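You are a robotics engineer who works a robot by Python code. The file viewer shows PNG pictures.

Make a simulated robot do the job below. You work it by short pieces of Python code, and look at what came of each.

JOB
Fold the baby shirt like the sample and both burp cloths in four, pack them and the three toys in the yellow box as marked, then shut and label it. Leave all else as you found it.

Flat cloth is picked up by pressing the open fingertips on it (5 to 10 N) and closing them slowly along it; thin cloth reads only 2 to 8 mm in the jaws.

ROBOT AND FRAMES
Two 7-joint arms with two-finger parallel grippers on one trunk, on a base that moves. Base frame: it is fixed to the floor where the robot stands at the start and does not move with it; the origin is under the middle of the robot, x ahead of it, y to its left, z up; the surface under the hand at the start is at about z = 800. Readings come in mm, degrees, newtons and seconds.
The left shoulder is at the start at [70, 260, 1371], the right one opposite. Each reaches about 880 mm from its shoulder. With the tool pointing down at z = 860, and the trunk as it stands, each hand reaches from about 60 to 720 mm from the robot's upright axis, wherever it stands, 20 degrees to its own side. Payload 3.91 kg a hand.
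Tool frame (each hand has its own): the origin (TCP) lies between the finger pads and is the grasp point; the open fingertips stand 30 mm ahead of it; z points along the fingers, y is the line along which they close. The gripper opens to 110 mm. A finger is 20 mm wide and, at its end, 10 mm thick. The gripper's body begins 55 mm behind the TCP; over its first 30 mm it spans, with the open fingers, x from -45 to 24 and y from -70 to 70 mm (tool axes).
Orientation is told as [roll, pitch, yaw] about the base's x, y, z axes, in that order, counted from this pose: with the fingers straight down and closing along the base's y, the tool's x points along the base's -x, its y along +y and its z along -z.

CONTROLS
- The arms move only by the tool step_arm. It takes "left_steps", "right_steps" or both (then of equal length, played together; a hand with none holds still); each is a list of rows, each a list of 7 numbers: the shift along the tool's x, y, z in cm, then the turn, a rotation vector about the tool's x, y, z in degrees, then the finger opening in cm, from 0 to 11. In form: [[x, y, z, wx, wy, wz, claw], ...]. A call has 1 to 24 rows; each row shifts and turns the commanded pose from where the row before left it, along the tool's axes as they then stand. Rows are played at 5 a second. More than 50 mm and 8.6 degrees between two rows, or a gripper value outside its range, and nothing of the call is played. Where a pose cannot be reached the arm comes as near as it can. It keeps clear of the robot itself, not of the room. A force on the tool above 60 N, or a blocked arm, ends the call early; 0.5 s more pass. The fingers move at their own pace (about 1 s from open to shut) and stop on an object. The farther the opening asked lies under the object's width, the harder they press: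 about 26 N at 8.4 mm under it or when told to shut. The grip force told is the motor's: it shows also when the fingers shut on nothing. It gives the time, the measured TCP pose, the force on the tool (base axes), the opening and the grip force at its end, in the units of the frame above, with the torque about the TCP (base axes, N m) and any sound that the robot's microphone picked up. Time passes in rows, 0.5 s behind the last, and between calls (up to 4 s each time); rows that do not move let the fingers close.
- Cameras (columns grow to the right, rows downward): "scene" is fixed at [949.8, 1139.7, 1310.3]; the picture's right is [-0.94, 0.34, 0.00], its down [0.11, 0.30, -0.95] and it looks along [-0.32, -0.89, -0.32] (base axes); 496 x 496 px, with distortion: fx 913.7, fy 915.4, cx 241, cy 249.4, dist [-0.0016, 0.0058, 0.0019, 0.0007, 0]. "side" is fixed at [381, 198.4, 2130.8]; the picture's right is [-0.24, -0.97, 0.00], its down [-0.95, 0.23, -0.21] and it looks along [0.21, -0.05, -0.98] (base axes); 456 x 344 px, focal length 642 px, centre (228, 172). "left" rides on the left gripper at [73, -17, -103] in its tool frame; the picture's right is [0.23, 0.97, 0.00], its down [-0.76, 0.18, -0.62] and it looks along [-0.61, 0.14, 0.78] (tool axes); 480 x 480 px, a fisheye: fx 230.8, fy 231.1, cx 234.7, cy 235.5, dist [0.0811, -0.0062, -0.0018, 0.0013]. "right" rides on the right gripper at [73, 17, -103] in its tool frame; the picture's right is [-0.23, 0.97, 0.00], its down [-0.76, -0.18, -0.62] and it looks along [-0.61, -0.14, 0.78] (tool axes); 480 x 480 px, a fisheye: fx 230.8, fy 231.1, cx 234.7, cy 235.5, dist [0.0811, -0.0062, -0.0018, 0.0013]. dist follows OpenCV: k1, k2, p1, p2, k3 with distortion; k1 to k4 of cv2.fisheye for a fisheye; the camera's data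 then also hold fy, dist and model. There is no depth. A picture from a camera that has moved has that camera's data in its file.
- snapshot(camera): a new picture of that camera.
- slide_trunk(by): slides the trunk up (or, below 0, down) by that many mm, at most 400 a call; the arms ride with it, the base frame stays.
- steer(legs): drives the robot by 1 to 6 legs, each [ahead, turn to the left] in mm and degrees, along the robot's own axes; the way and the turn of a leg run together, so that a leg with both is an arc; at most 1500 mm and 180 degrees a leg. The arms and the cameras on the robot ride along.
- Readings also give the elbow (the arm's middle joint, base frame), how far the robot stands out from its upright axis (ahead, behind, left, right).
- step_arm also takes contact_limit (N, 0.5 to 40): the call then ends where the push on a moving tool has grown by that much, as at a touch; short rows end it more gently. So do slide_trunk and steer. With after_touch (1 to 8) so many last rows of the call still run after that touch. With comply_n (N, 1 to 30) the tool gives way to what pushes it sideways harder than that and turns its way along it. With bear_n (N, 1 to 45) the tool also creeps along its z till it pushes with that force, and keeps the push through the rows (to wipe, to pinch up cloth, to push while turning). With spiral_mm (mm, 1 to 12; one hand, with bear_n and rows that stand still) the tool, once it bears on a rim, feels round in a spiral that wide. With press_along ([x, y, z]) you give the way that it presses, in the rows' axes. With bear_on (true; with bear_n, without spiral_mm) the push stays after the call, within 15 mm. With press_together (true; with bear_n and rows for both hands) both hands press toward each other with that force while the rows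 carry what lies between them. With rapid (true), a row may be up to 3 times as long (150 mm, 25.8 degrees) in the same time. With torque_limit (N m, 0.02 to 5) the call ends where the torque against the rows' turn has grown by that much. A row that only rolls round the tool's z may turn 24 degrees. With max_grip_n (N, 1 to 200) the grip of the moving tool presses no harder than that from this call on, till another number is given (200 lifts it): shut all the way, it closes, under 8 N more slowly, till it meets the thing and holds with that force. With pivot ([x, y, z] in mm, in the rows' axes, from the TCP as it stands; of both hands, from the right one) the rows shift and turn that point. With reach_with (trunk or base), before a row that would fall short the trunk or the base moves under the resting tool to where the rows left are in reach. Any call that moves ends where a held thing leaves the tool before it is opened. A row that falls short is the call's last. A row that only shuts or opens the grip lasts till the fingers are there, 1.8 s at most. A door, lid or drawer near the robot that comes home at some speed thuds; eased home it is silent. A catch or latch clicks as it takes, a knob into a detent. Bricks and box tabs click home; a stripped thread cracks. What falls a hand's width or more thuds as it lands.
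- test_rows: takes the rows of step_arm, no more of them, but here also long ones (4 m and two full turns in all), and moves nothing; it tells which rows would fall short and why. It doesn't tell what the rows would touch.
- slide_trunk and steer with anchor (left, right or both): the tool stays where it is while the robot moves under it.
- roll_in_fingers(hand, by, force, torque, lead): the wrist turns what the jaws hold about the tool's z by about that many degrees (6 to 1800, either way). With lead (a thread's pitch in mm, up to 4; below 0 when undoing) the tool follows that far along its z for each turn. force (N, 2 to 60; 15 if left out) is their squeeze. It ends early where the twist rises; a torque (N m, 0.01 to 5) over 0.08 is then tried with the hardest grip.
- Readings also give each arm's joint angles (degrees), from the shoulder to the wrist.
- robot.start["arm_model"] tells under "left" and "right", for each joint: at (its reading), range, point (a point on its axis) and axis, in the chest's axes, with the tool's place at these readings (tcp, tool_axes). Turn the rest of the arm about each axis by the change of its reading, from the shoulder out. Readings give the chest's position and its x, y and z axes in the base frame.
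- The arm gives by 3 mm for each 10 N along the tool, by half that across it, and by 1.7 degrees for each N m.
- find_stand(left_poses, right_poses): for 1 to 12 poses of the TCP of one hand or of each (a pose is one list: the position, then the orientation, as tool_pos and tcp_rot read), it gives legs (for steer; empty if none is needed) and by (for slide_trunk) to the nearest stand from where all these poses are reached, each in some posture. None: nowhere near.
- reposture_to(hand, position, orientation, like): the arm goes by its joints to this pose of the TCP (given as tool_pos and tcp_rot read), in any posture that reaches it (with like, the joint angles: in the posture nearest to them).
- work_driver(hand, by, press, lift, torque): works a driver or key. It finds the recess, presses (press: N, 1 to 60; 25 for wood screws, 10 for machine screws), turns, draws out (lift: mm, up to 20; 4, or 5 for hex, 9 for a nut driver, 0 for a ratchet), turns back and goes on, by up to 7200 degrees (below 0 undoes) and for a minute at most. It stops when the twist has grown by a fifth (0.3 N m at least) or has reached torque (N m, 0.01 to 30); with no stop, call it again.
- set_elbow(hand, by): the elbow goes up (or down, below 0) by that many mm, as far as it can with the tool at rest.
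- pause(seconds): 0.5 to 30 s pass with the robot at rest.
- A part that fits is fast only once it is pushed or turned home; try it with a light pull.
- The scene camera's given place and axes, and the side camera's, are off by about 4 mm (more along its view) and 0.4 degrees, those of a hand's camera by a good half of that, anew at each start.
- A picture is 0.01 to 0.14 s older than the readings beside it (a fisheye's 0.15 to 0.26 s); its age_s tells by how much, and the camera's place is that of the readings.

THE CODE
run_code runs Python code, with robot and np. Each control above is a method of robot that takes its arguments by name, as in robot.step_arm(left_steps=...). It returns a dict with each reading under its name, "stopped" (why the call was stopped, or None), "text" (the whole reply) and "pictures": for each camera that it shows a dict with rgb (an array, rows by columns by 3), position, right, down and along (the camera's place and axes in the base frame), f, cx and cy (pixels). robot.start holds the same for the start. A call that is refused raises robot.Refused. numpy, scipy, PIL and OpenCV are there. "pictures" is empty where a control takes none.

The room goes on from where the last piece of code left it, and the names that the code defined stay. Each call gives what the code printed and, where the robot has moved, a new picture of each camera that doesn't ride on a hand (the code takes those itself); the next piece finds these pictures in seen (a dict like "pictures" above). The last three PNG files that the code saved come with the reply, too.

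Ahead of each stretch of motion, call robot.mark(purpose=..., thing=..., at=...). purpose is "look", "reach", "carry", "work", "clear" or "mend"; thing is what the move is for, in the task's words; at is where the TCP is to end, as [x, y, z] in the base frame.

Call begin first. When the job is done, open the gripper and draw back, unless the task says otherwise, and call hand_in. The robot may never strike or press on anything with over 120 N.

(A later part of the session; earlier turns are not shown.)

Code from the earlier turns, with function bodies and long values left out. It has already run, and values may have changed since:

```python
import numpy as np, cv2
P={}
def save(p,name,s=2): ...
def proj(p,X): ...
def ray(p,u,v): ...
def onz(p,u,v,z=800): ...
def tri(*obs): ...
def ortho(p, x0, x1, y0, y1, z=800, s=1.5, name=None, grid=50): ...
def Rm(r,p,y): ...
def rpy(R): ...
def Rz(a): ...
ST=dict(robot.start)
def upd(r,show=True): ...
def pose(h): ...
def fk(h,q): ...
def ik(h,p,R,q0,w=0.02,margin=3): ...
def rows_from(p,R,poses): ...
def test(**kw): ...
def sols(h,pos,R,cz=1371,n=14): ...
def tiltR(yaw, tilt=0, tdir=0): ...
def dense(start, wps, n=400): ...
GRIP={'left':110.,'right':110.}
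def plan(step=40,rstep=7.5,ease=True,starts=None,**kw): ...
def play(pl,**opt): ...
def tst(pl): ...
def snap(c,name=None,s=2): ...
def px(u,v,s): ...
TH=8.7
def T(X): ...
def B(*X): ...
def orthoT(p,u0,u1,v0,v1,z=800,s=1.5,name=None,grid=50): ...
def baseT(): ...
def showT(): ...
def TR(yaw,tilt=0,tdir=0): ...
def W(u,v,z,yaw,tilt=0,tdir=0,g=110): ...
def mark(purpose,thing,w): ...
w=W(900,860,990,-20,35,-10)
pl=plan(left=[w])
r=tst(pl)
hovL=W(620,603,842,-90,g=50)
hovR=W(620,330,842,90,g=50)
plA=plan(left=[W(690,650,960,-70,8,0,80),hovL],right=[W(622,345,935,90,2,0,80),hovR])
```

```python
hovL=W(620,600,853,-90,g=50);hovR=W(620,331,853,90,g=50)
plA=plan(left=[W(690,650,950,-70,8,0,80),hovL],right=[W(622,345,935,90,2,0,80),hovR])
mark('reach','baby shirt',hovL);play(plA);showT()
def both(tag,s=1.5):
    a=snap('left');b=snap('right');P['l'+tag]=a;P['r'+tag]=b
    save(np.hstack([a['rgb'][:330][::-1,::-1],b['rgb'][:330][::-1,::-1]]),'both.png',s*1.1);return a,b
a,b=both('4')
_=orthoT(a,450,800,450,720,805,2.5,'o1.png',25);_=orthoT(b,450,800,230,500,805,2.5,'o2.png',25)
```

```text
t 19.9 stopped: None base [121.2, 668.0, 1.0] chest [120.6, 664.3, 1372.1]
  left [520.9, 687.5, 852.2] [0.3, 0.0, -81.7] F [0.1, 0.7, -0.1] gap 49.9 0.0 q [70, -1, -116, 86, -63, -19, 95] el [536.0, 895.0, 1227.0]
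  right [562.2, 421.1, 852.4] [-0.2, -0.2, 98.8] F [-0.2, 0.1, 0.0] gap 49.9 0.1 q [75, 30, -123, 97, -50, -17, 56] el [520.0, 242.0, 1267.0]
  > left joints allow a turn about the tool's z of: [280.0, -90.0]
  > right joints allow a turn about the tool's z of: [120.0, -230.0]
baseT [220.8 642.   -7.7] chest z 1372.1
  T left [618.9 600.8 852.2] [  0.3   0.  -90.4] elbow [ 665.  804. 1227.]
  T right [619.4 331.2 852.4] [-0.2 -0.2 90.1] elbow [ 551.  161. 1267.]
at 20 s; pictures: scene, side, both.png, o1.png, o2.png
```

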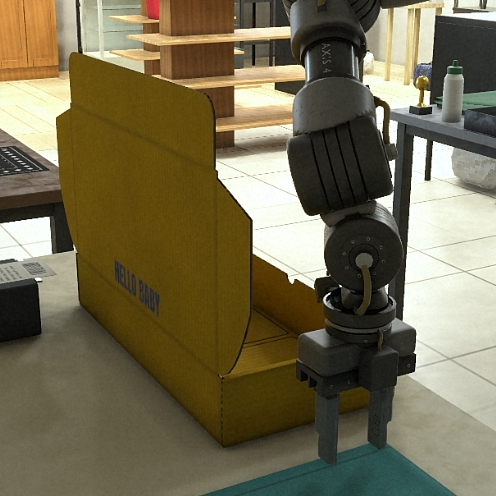

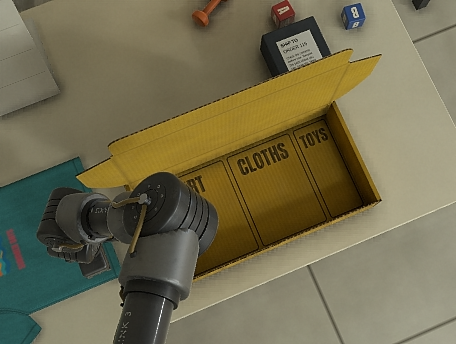

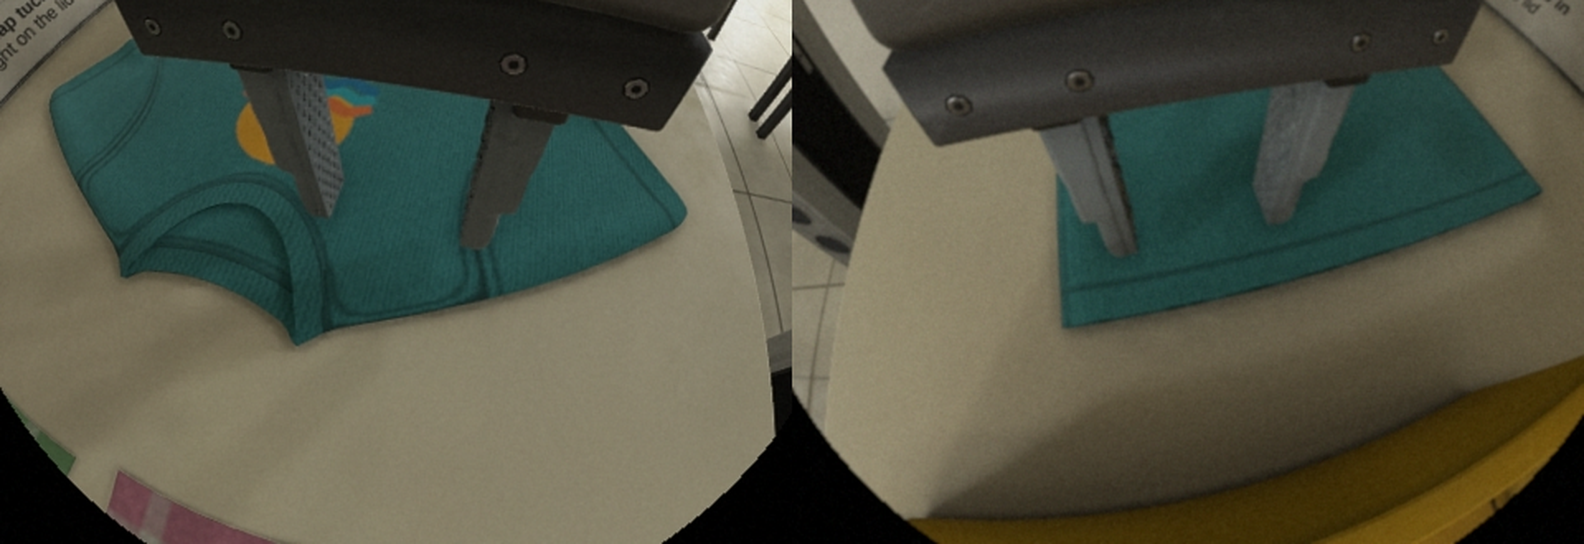

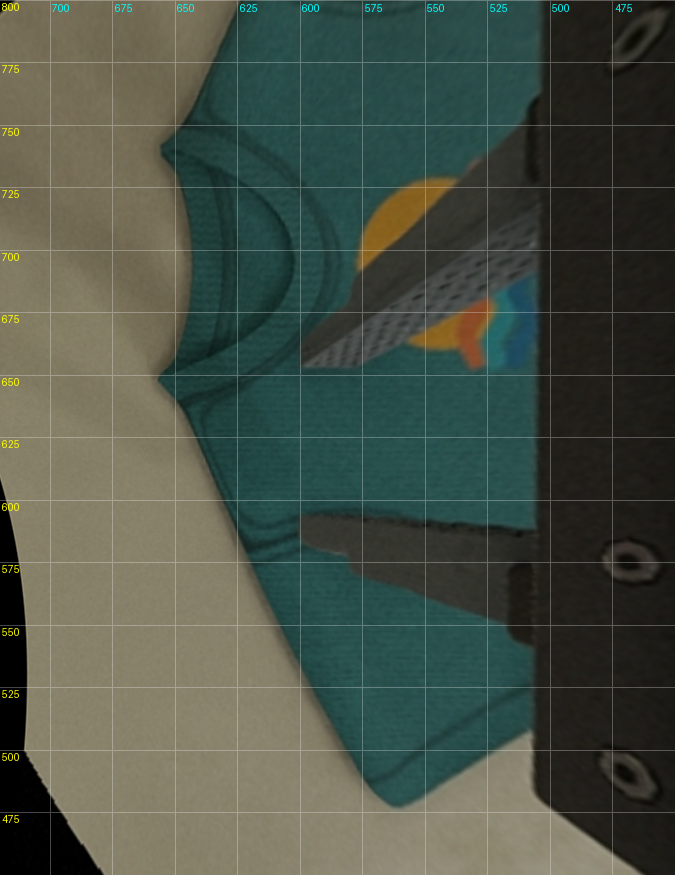

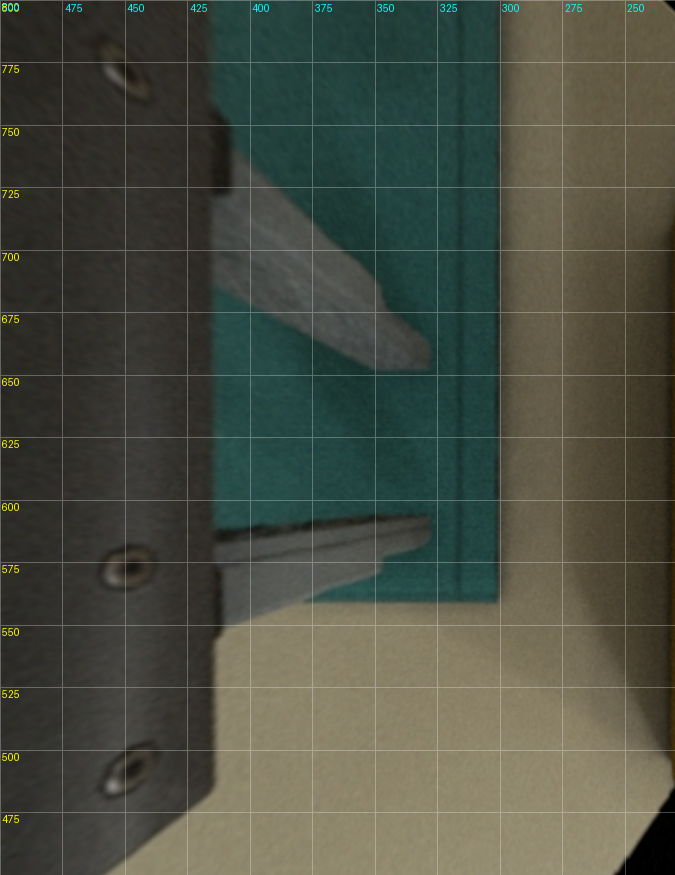

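```python
def press(hands,n=7,down=10,still=6):
    a={h+'_steps':[[0,0,down/10,0,0,0,GRIP[h]/10]]+[[0,0,0,0,0,0,GRIP[h]/10]]*still for h in hands}
    return upd(robot.step_arm(**a,bear_n=n,bear_on=True))
def pinch(hands,n=7,rate=5):
    g0=max(GRIP[h] for h in hands);k=int(np.ceil(g0/rate))
    a={h+'_steps':[[0,0,0,0,0,0,GRIP[h]*(1-(i+1)/k)/10] for i in range(k)]+[[0]*7]*2 for h in hands}
    r=upd(robot.step_arm(**a,bear_n=n))
    for h in hands: GRIP[h]=0.
    return r
mark('work','baby shirt',B(620,600,833))
r=press(['left','right'])
if min(ST['left_force'][2],ST['right_force'][2])>4:
    r=pinch(['left','right'])
showT();a,b=both('5')
```

```text
t 21.4 stopped: None base [121.2, 668.0, 1.0] chest [119.0, 664.8, 1372.4]
  left [521.4, 687.3, 832.7] [0.4, -0.2, -81.6] F [0.5, 1.2, 6.9] gap 49.9 0.1 q [67, -2, -117, 82, -60, -19, 92] el [530.0, 892.0, 1214.0]
  right [562.0, 420.7, 832.4] [-0.2, -0.1, 98.8] F [0.3, -1.0, 6.0] gap 49.9 0.1 q [72, 29, -124, 93, -48, -17, 54] el [518.0, 248.0, 1252.0]
  > left joints allow a turn about the tool's z of: [280.0, -100.0]
  > right joints allow a turn about the tool's z of: [130.0, -230.0]
t 30.8 stopped: None base [121.2, 668.0, 1.0] chest [119.1, 664.5, 1372.1]
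  left [521.5, 686.7, 832.7] [0.1, -0.2, -81.5] F [-0.5, -0.3, 7.2] gap 5.1 6.4 q [67, -2, -117, 82, -61, -19, 92] el [530.0, 892.0, 1213.0]
  right [561.9, 421.7, 832.4] [-0.1, 0.2, 98.5] F [-0.5, -0.4, 7.6] gap 4.8 6.7 q [72, 29, -123, 93, -49, -18, 54] el [518.0, 249.0, 1252.0]
  > left joints allow a turn about the tool's z of: [280.0, -100.0]
  > right joints allow a turn about the tool's z of: [130.0, -230.0]
baseT [220.8 642.   -7.7] chest z 1372.1
  T left [619.4 599.9 832.7] [  0.1  -0.2 -90.2] elbow [ 659.  802. 1213.]
  T right [619.2 331.9 832.4] [-0.1  0.2 89.8] elbow [ 550.  168. 1252.]
at 31 s; pictures: scene, side, both.png
```

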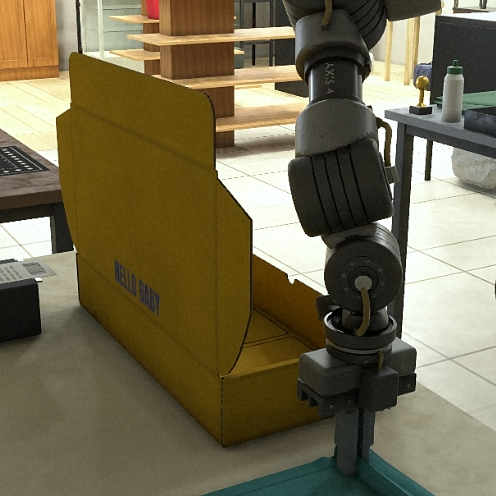

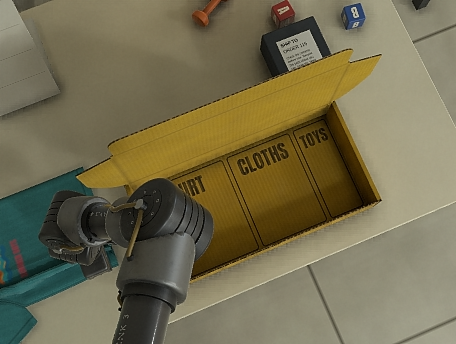

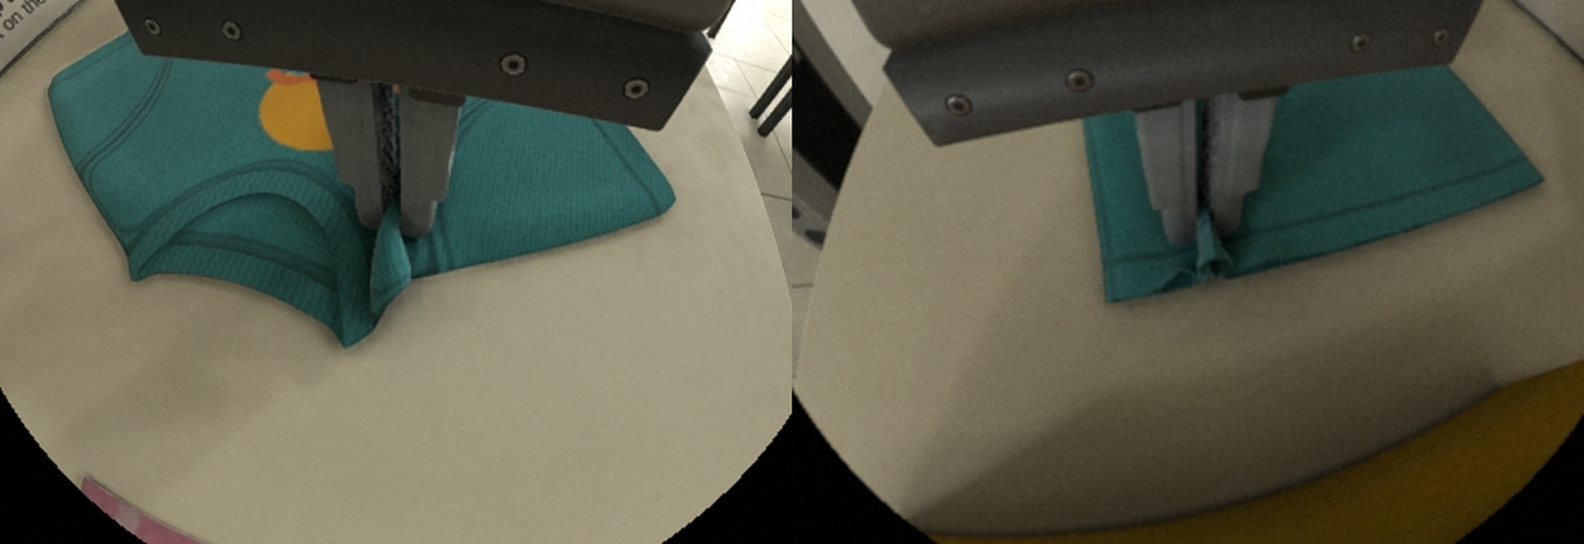

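```python
wl=W(650,630,968,-90,g=0);wr=W(650,362,968,90,g=0)
pl=plan(step=22,left=[wl],right=[wr])
mark('work','baby shirt',wl);play(pl);showT();a,b=both('6')
```

```text
t 32.9 stopped: None base [121.1, 668.0, 1.0] chest [120.6, 664.3, 1371.8]
  left [546.5, 721.8, 965.4] [0.0, 0.0, -81.4] F [0.1, -0.2, -0.3] gap 4.6 5.0 q [84, 5, -113, 102, -68, -10, 103] el [563.0, 937.0, 1321.0]
  right [588.2, 455.4, 965.9] [0.1, 0.0, 98.8] F [-0.1, 0.4, -0.2] gap 4.8 6.1 q [88, 28, -118, 106, -63, -10, 68] el [541.0, 255.0, 1342.0]
  > left joints allow a turn about the tool's z of: [290.0, -70.0]
  > right joints allow a turn about the tool's z of: [110.0, -240.0]
baseT [220.7 642.   -7.7] chest z 1371.8
  T left [649.4 630.8 965.4] [  0.    0.  -90.1] elbow [ 698.  841. 1321.]
  T right [650.3 361.2 965.9] [ 0.1  0.  90.1] elbow [ 573.  170. 1342.]
at 33 s; pictures: scene, side, both.png
```

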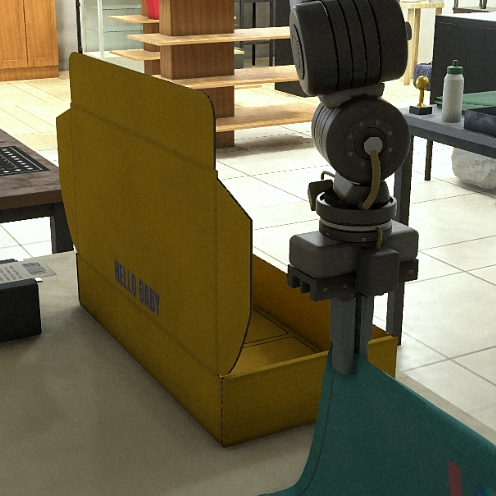

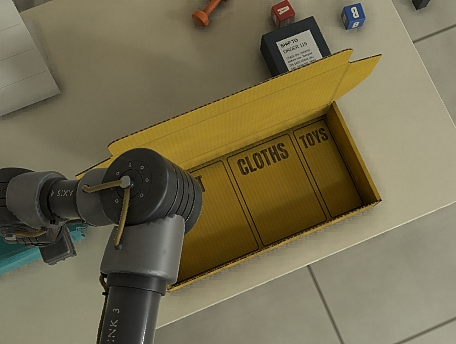

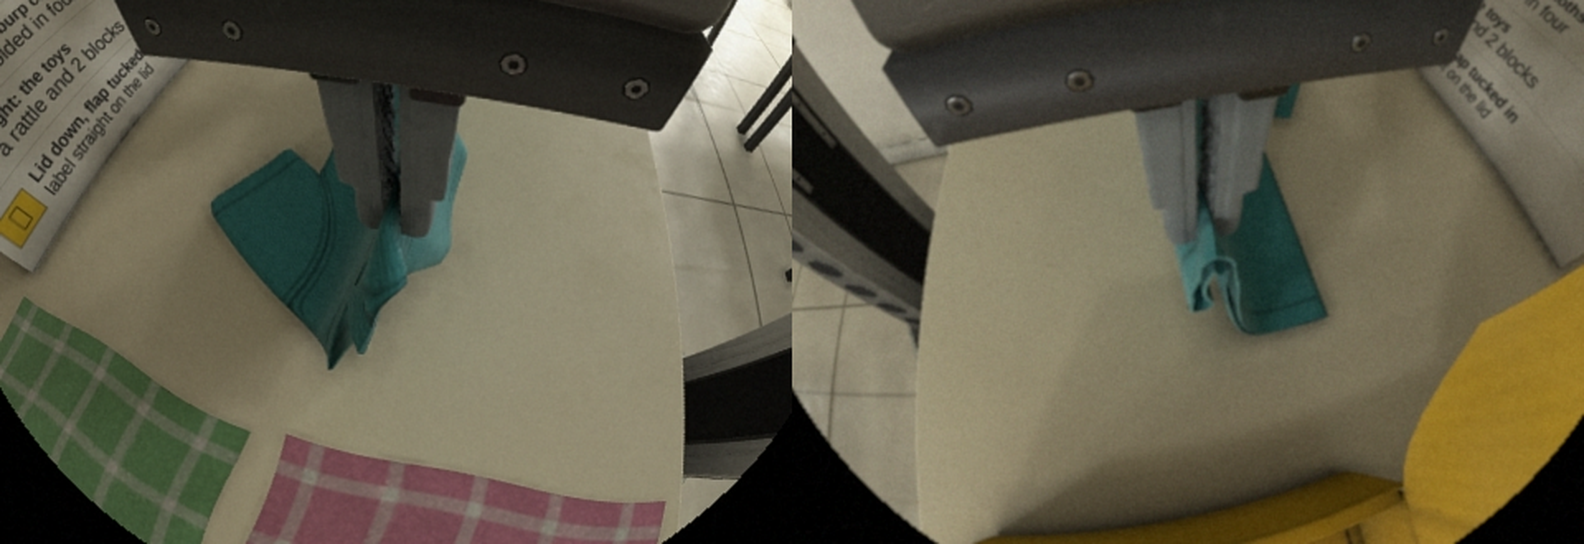

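```python
def crop(p,u0,u1,v0,v1,flip=True,s=4,gain=1.4):
    im=p['rgb'][v0:v1,u0:u1].astype(float)*gain
    im=np.clip(im,0,255).astype(np.uint8)
    if flip: im=im[::-1,::-1]
    return cv2.resize(np.ascontiguousarray(im),None,fx=s,fy=s,interpolation=cv2.INTER_CUBIC)
def zoom(a,b,name='zoom.png'):
    save(np.hstack([crop(a,150,370,80,290,s=3.5),crop(b,120,340,80,290,s=3.5)]),name,1)
zoom(a,b)
```

```text
at 33 s; pictures: zoom.png
```

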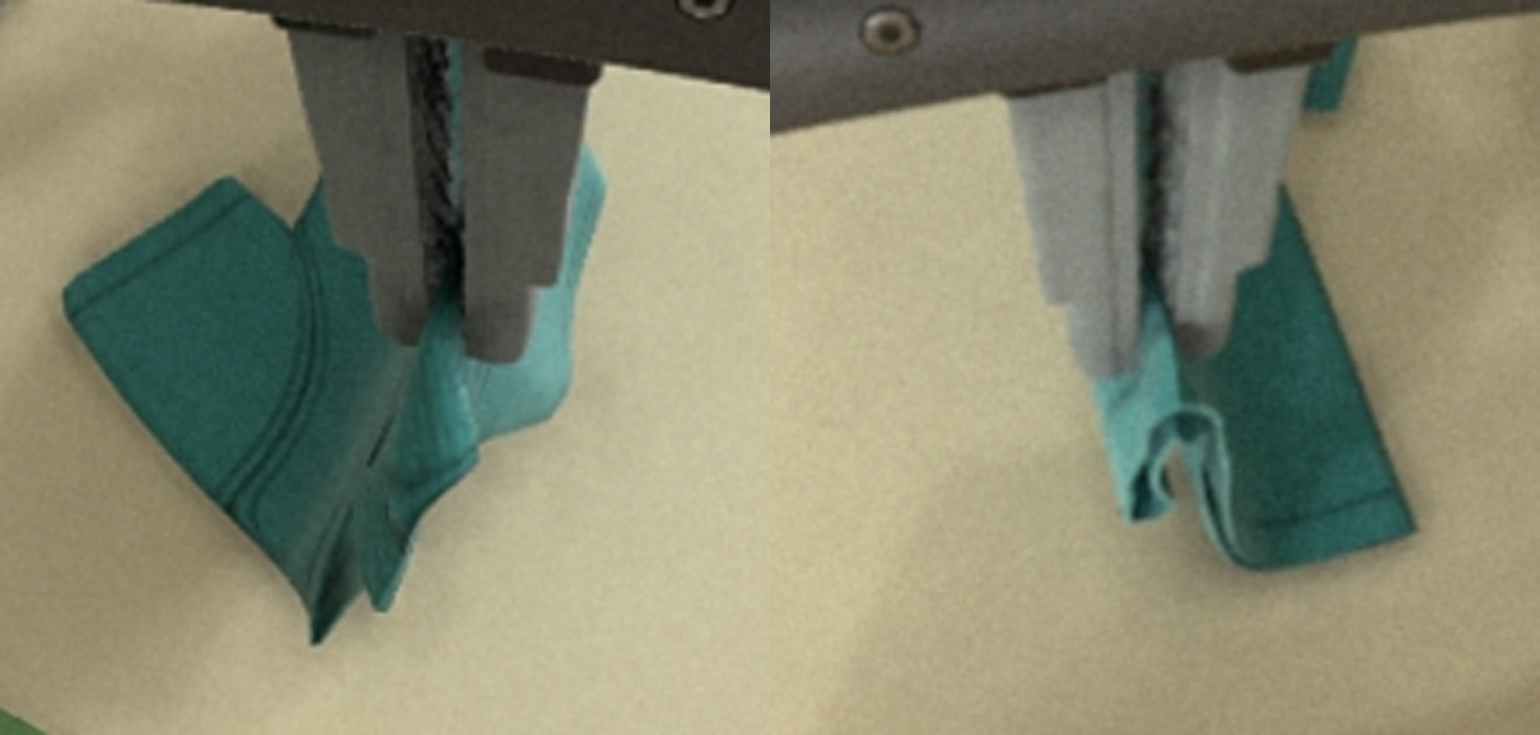

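```python
def pair(u,vl,vr,z,tilt=0,tdir=0,g=0): return W(u,vl,z,-90,tilt,tdir,g),W(u,vr,z,90,tilt,tdir,g)
wp=[pair(598,631,361,937,10),pair(542,631,361,885,20),pair(495,631,361,842,27)]
pl=plan(step=18,left=[w[0] for w in wp],right=[w[1] for w in wp]);r=tst(pl)
if 'every row' in r['text']:
    mark('work','baby shirt',wp[-1][0]);play(pl);showT();a,b=both('7');zoom(a,b)
```

```text
rows 13 left hand would fall short: row 12, 13 (row 12: the arm would meet the robot's body; short by 12.0 mm and 1.0 degrees; another posture of the arm reaches the last pose; with reach_with the robot looks for a place from which the rows are in reach)
at 34 s; pictures: scene, side
```

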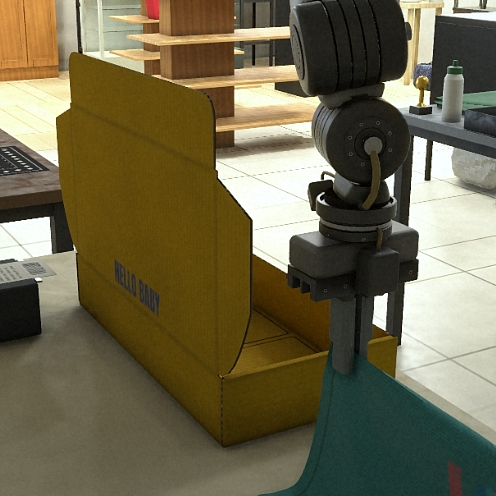

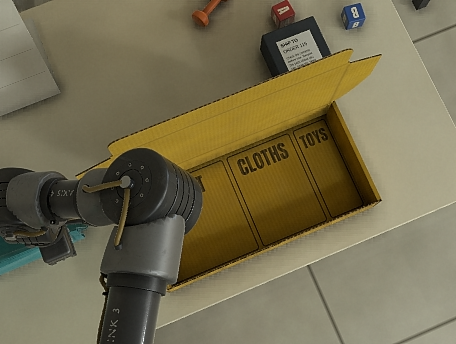

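```python
for t,ue in[(22,500),(20,500),(17,502),(14,503)]:
    wp=[pair(598,631,361,937,t*.4),pair(545,631,361,885,t*.8),pair(ue,631,361,842,t)]
    pl=plan(step=18,left=[w[0] for w in wp],right=[w[1] for w in wp]);r=tst(pl)
    if 'every row' in r['text']:
        mark('work','baby shirt',wp[-1][0]);play(pl);showT();a,b=both('7');zoom(a,b);break
```

```text
rows 12 every row is in reach
t 36.6 stopped: None base [121.2, 668.0, 1.0] chest [120.4, 664.1, 1372.3]
  left [399.5, 698.4, 841.8] [22.3, 0.2, -81.2] F [0.4, -0.1, 0.1] gap 4.6 5.5 q [62, -19, -136, 104, -83, -48, 148] el [489.0, 785.0, 1191.0]
  right [439.3, 432.4, 841.2] [-21.9, 0.0, 98.8] F [-0.1, 0.2, 0.3] gap 4.8 5.8 q [55, 42, -124, 121, -18, -66, 34] el [430.0, 172.0, 1188.0]
  > left joints allow a turn about the tool's z of: [40.0, -20.0]
  > right joints allow a turn about the tool's z of: [270.0, -220.0]
baseT [220.8 642.   -7.7] chest z 1372.3
  T left [500.5 629.9 841.8] [ 22.3   0.2 -89.9] elbow [ 602.  702. 1191.]
  T right [499.7 361.  841.2] [-21.9   0.   90.1] elbow [ 451.  105. 1188.]
at 37 s; pictures: scene, side, both.png, zoom.png
```

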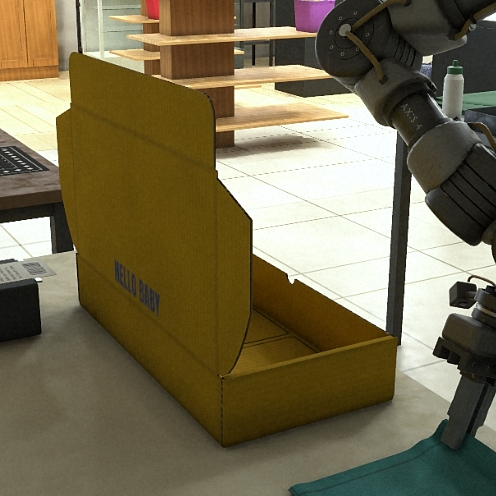

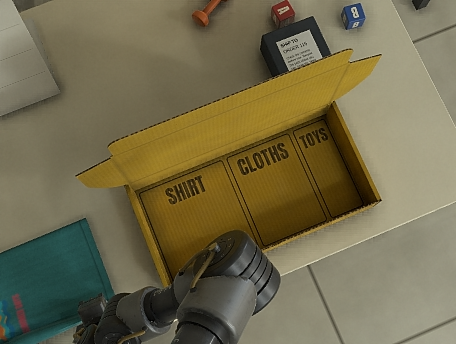

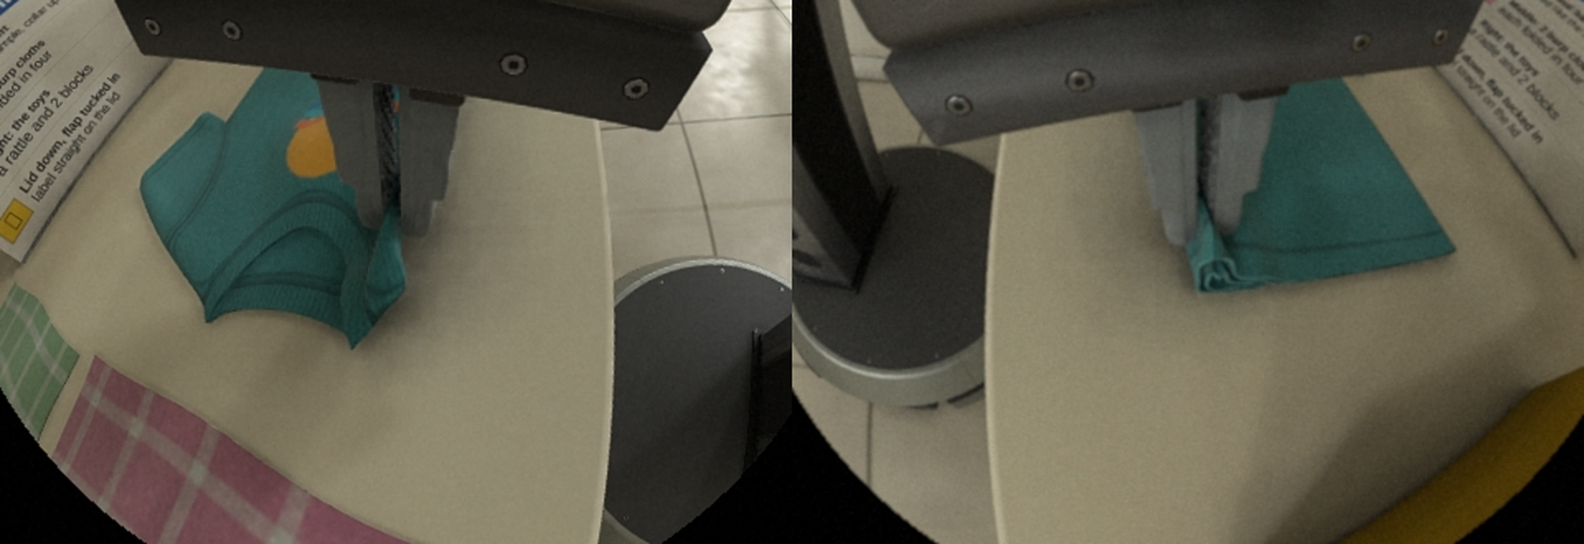

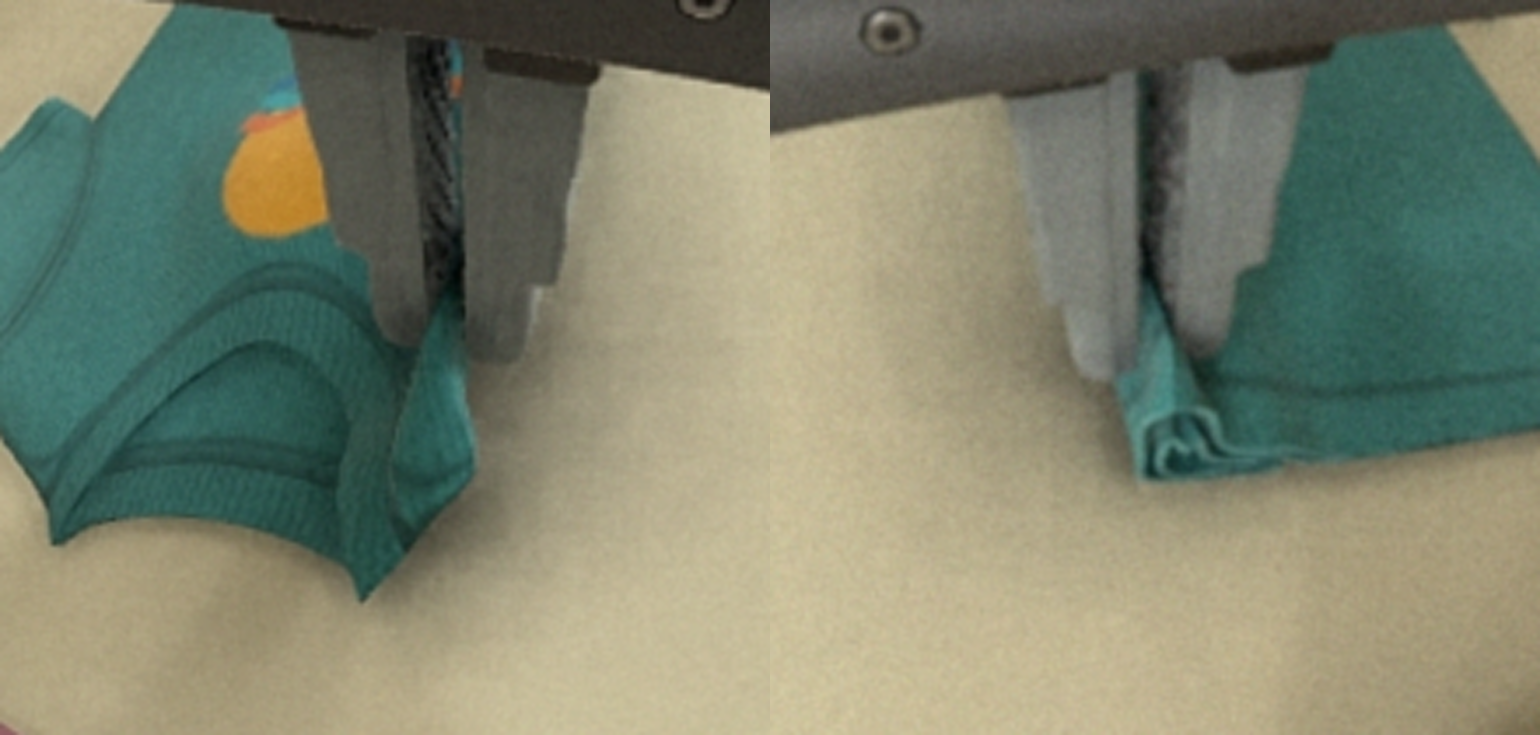

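```python
def cur(h,g=None,d=(0,0,0)):
    p,R=pose(h);return (p+B(*d),R,GRIP[h] if g is None else g)
wp=[pair(515,631,361,885,17,0,45),pair(590,631,365,930,0,0,50)]
pl=plan(step=25,starts={h:cur(h,38,(0,0,4)) for h in GRIP},left=[w[0] for w in wp],right=[w[1] for w in wp])
for h in pl: pl[h]=[cur(h,20,(0,0,1)),cur(h,38,(0,0,4)),cur(h,38,(0,0,4))]+pl[h]
r=tst(pl)
if 'every row' in r['text']:
    mark('clear','baby shirt',wp[-1][0]);play(pl);showT();a,b=both('8')
    _=orthoT(a,430,830,400,760,808,2.2,'o1.png',25);_=orthoT(b,430,830,250,610,808,2.2,'o2.png',25)
```

```text
rows 10 every row is in reach
t 40.0 stopped: None base [121.1, 668.0, 1.0] chest [120.5, 663.9, 1372.0]
  left [488.3, 713.2, 930.2] [-0.1, -0.1, -81.3] F [0.1, 0.0, 0.0] gap 48.6 0.1 q [80, 2, -117, 107, -66, -17, 112] el [558.0, 916.0, 1293.0]
  right [528.5, 449.4, 930.7] [-0.1, -0.3, 98.8] F [-0.1, -0.2, -0.2] gap 50.6 0.0 q [77, 32, -112, 114, -67, -21, 71] el [521.0, 232.0, 1287.0]
  > left joints allow a turn about the tool's z of: [290.0, -60.0]
  > right joints allow a turn about the tool's z of: [100.0, -250.0]
baseT [220.7 642.   -7.7] chest z 1372.0
  T left [590.6 631.1 930.2] [ -0.1  -0.1 -90. ] elbow [ 690.  821. 1293.]
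  T right [590.4 364.3 930.7] [-0.1 -0.3 90.1] elbow [ 550.  151. 1287.]
at 40 s; pictures: scene, side, both.png, o1.png, o2.png
```

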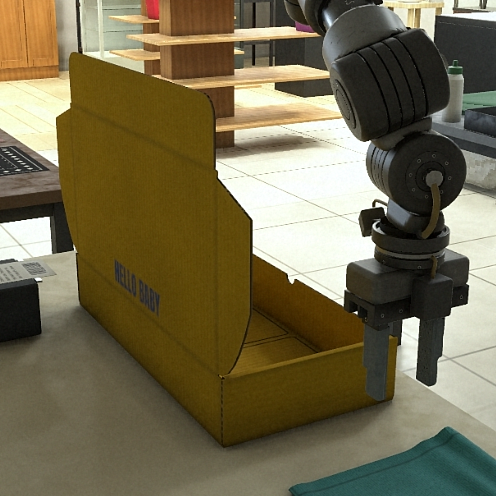

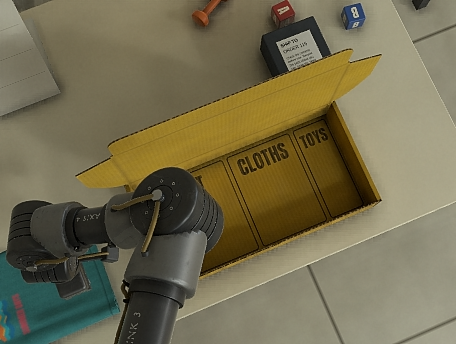

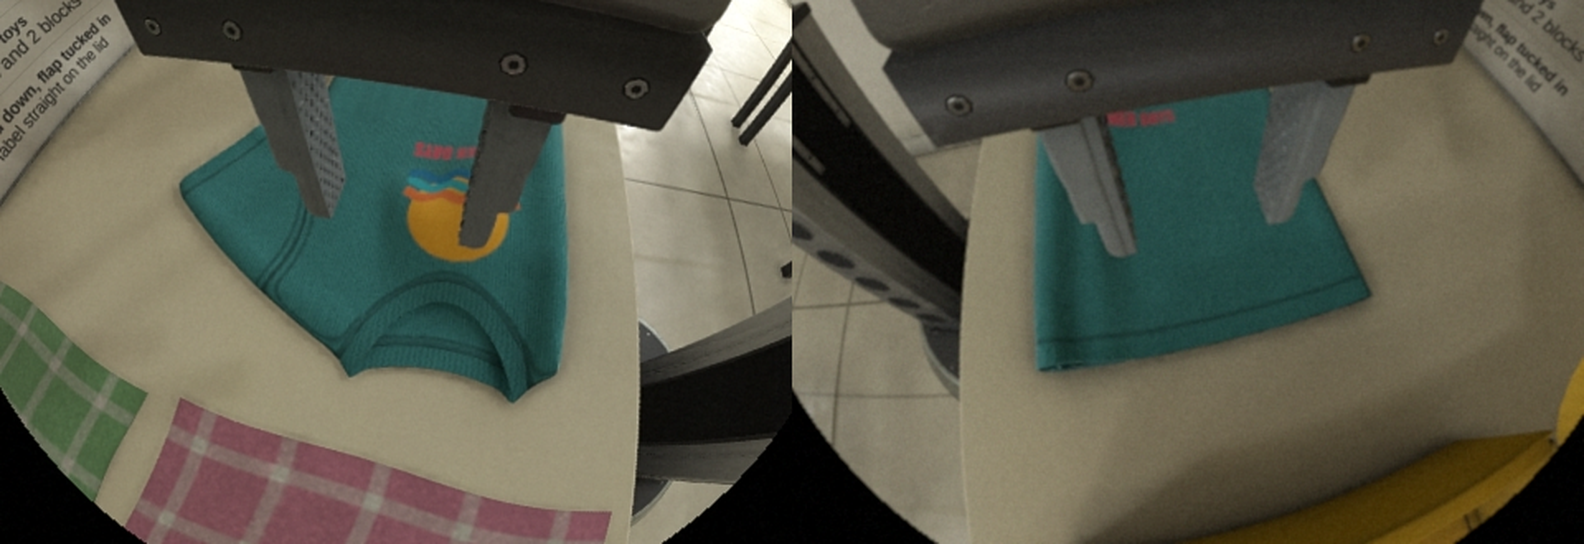

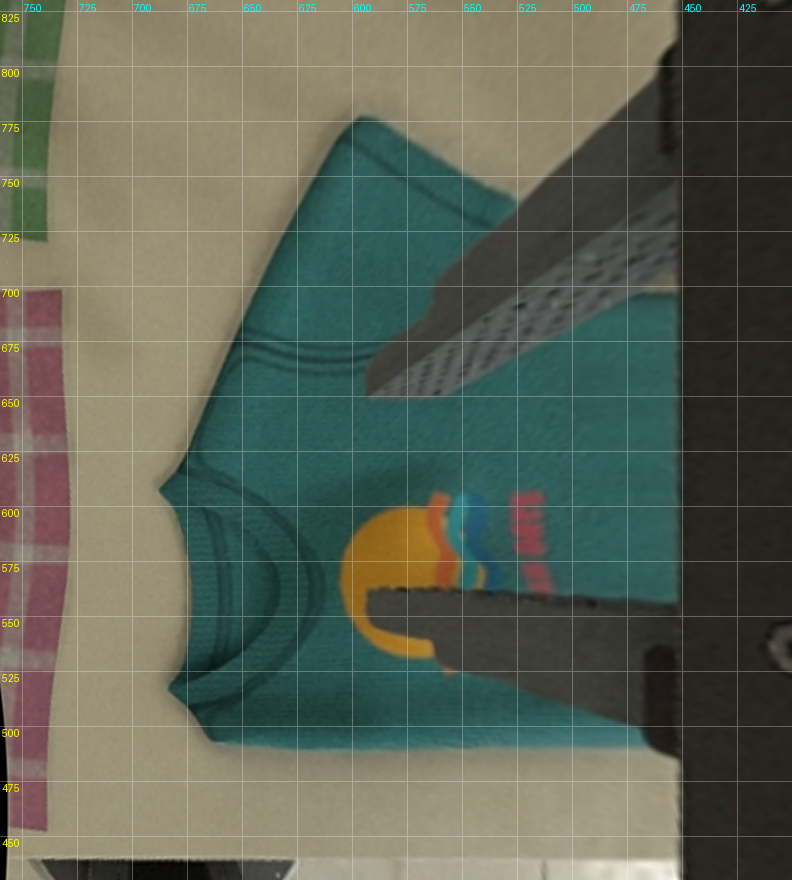

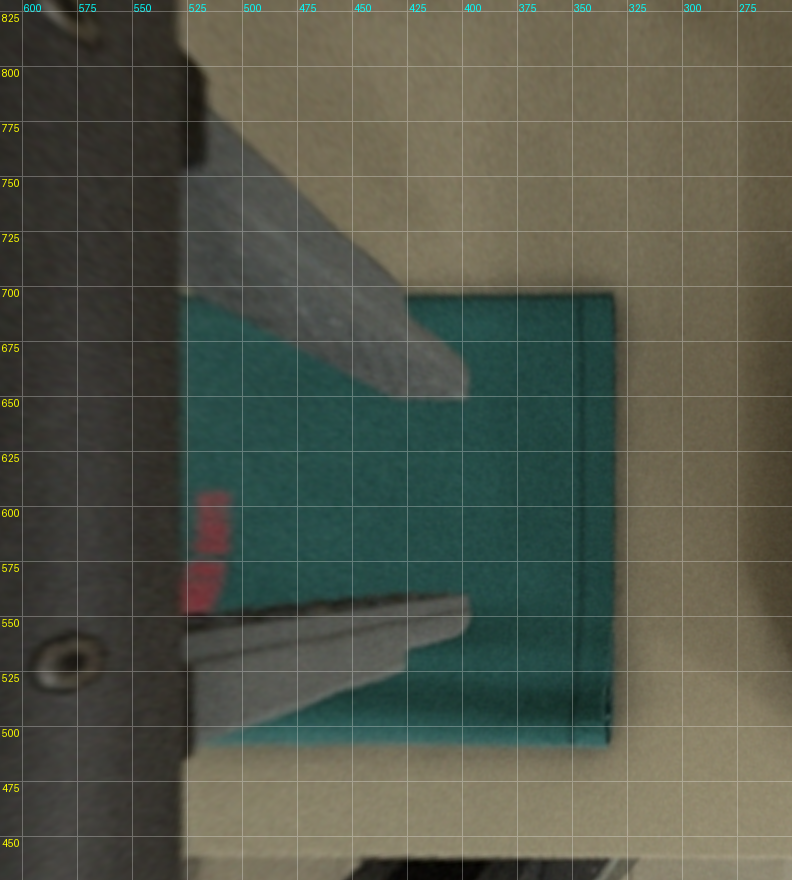

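```python
wp=[pair(625,631,363,890,0,0,50),pair(636,631,363,849,0,0,50)]
pl=plan(step=30,left=[w[0] for w in wp],right=[w[1] for w in wp])
mark('reach','baby shirt',wp[-1][0]);play(pl)
mark('work','baby shirt',B(636,631,833))
r=press(['left','right'],down=8,still=5)
if min(ST['left_force'][2],ST['right_force'][2])>4:
    r=pinch(['left','right'],rate=7)
showT();a,b=both('9')
```

```text
t 41.5 stopped: None base [121.2, 668.0, 1.0] chest [120.6, 664.3, 1371.7]
  left [533.0, 720.4, 848.8] [-0.1, -0.1, -81.3] F [0.0, 0.2, 0.2] gap 48.6 0.1 q [73, 2, -122, 88, -57, -16, 94] el [544.0, 917.0, 1244.0]
  right [573.7, 455.4, 849.1] [-0.1, -0.3, 98.8] F [-0.2, -0.2, 0.2] gap 50.6 0.1 q [69, 27, -112, 92, -58, -19, 55] el [518.0, 261.0, 1237.0]
  > left joints allow a turn about the tool's z of: [280.0, -90.0]
  > right joints allow a turn about the tool's z of: [130.0, -240.0]
t 43.2 stopped: None base [121.2, 668.0, 1.0] chest [119.3, 664.6, 1371.7]
  left [533.0, 720.7, 832.6] [0.0, -0.1, -81.4] F [-0.1, 0.9, 7.9] gap 48.6 0.1 q [71, 2, -123, 85, -55, -16, 92] el [540.0, 914.0, 1232.0]
  right [573.6, 455.3, 832.4] [-0.1, 0.1, 98.7] F [0.1, -0.3, 5.7] gap 50.4 0.0 q [67, 26, -112, 89, -57, -20, 53] el [516.0, 267.0, 1226.0]
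  > left joints allow a turn about the tool's z of: [270.0, -100.0]
  > right joints allow a turn about the tool's z of: [130.0, -240.0]
t 51.8 stopped: None base [121.2, 668.0, 1.0] chest [119.2, 664.3, 1371.7]
  left [532.8, 720.3, 832.8] [0.0, -0.4, -81.3] F [0.5, -0.5, 7.3] gap 6.2 3.2 q [71, 2, -123, 85, -55, -16, 92] el [540.0, 915.0, 1232.0]
  right [573.5, 455.7, 832.5] [-0.1, 0.0, 98.5] F [-0.8, -0.8, 7.3] gap 4.0 25.5 q [67, 26, -112, 89, -57, -20, 53] el [515.0, 266.0, 1225.0]
  > left joints allow a turn about the tool's z of: [270.0, -100.0]
  > right joints allow a turn about the tool's z of: [130.0, -240.0]
baseT [220.8 642.   -7.7] chest z 1371.7
  T left [635.6 631.4 832.8] [  0.   -0.4 -90. ] elbow [ 672.  823. 1232.]
  T right [635.8 363.7 832.5] [-0.1  0.  89.8] elbow [ 549.  185. 1225.]
at 52 s; pictures: scene, side, both.png
```

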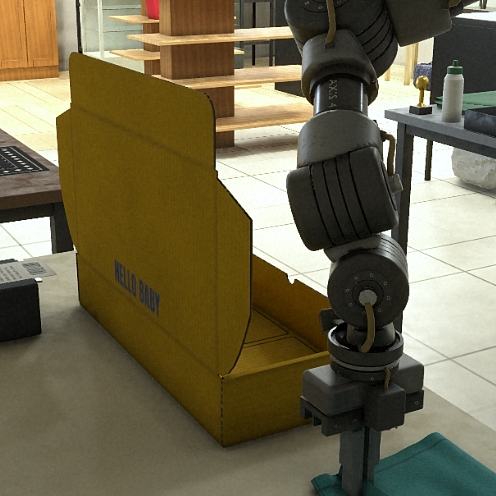

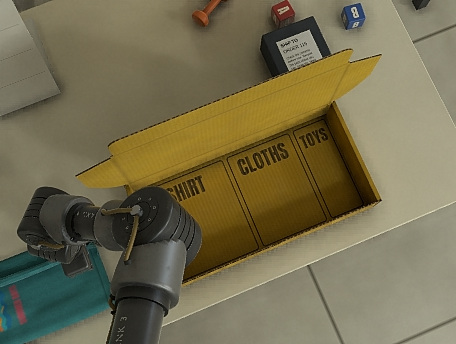

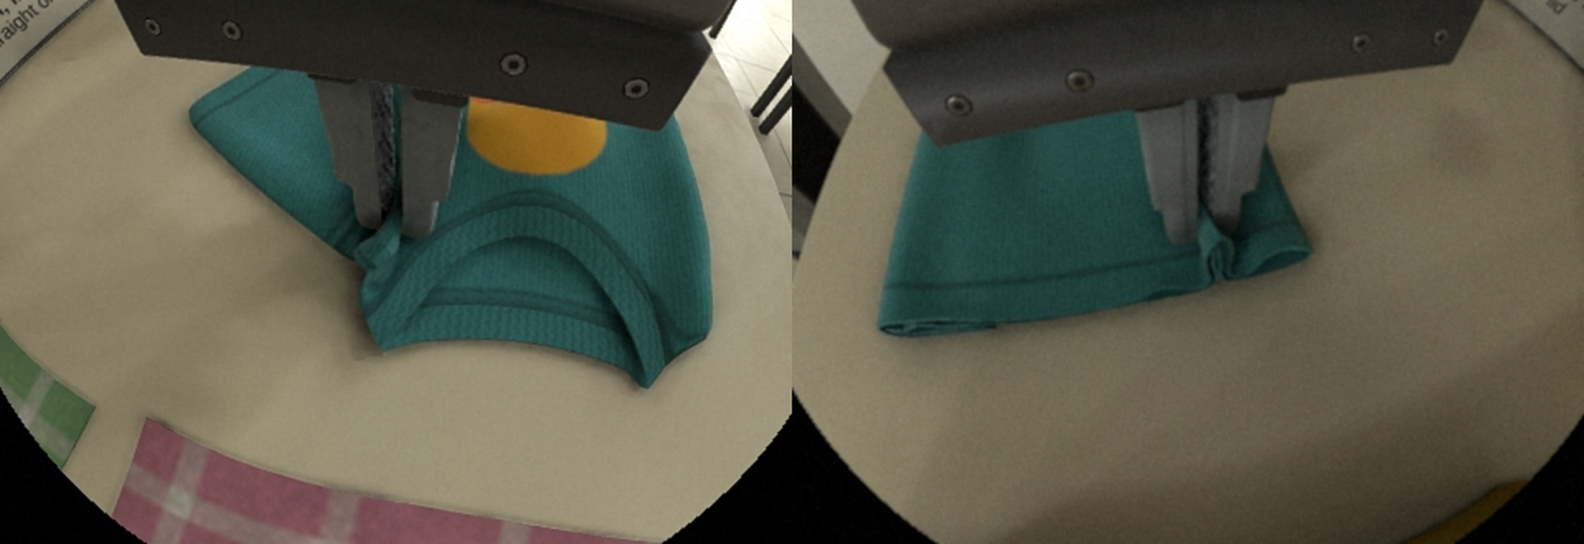

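```python
_=orthoT(a,450,800,500,740,808,2.5,'o1.png',25);_=orthoT(b,450,800,270,510,808,2.5,'o2.png',25);zoom(a,b)
```

```text
at 52 s; pictures: o1.png, o2.png, zoom.png
```

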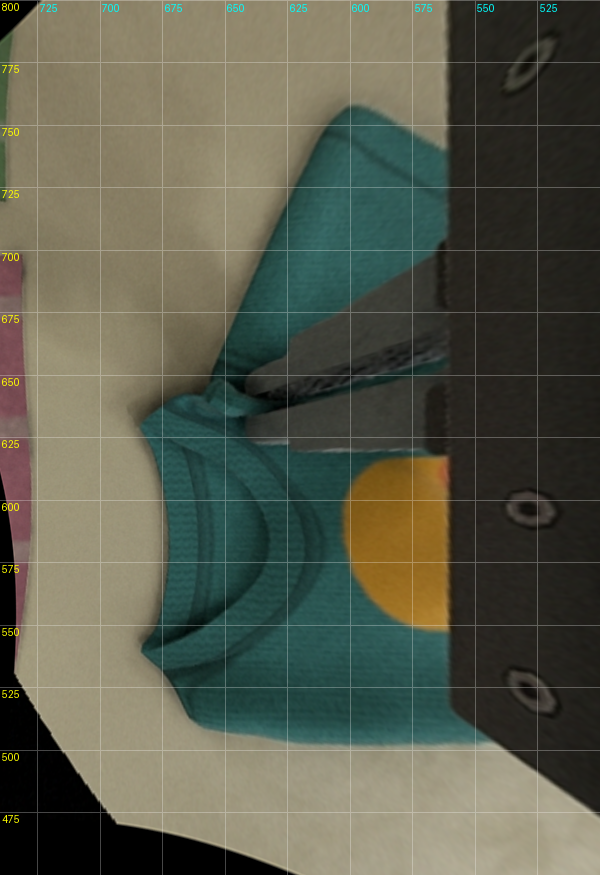

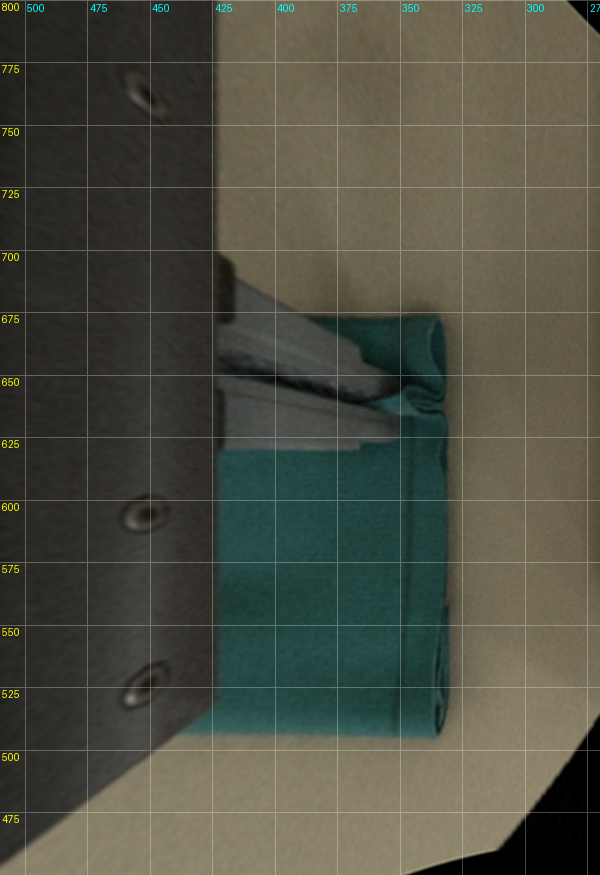

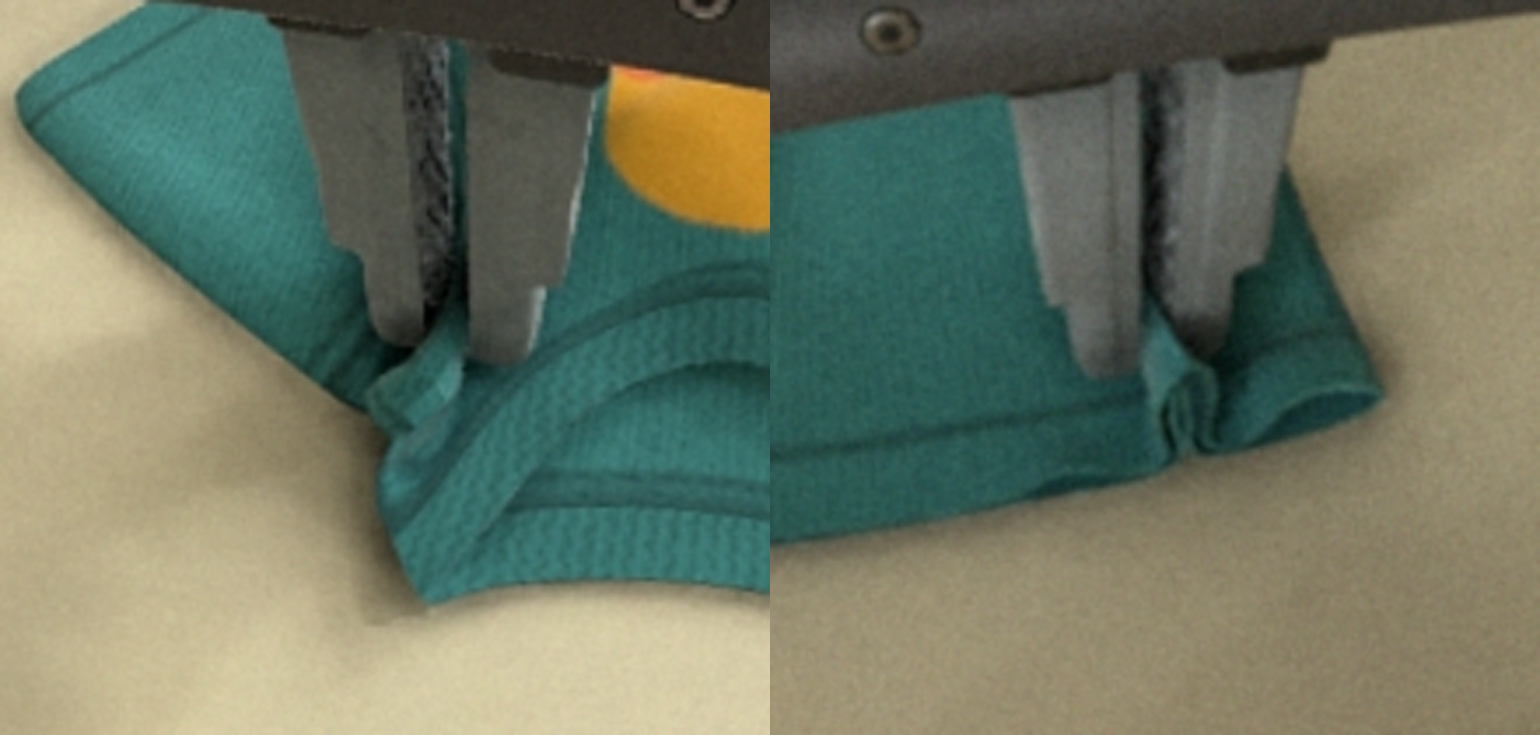

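```python
wp=[pair(629,631,364,872),pair(603,631,364,915),pair(558,631,364,947),pair(505,631,364,956)]
pl=plan(step=20,left=[w[0] for w in wp],right=[w[1] for w in wp])
for h in pl: pl[h]=[cur(h,0)]+pl[h]
r=tst(pl)
if 'every row' in r['text']:
    mark('work','baby shirt',wp[-1][0]);play(pl);showT();a,b=both('10');zoom(a,b)
```

```text
rows 13 every row is in reach
t 54.9 stopped: None base [121.2, 668.0, 1.0] chest [120.8, 664.8, 1372.1]
  left [404.7, 699.4, 954.1] [-0.3, 0.4, -81.2] F [0.1, 0.1, -0.3] gap 4.0 25.8 q [82, -7, -119, 121, -69, -21, 134] el [554.0, 858.0, 1305.0]
  right [444.2, 436.0, 953.9] [0.0, 0.0, 98.5] F [-0.1, -0.1, -0.1] gap 4.0 26.1 q [79, 33, -117, 132, -71, -29, 89] el [518.0, 224.0, 1293.0]
  > left joints allow a turn about the tool's z of: [310.0, -40.0]
  > right joints allow a turn about the tool's z of: [80.0, -260.0]
baseT [220.8 642.   -7.7] chest z 1372.1
  T left [505.8 630.1 954.1] [ -0.3   0.4 -89.9] elbow [ 677.  764. 1305.]
  T right [505.  363.8 953.9] [ 0.   0.  89.8] elbow [ 546.  143. 1293.]
at 55 s; pictures: scene, side, both.png, zoom.png
```

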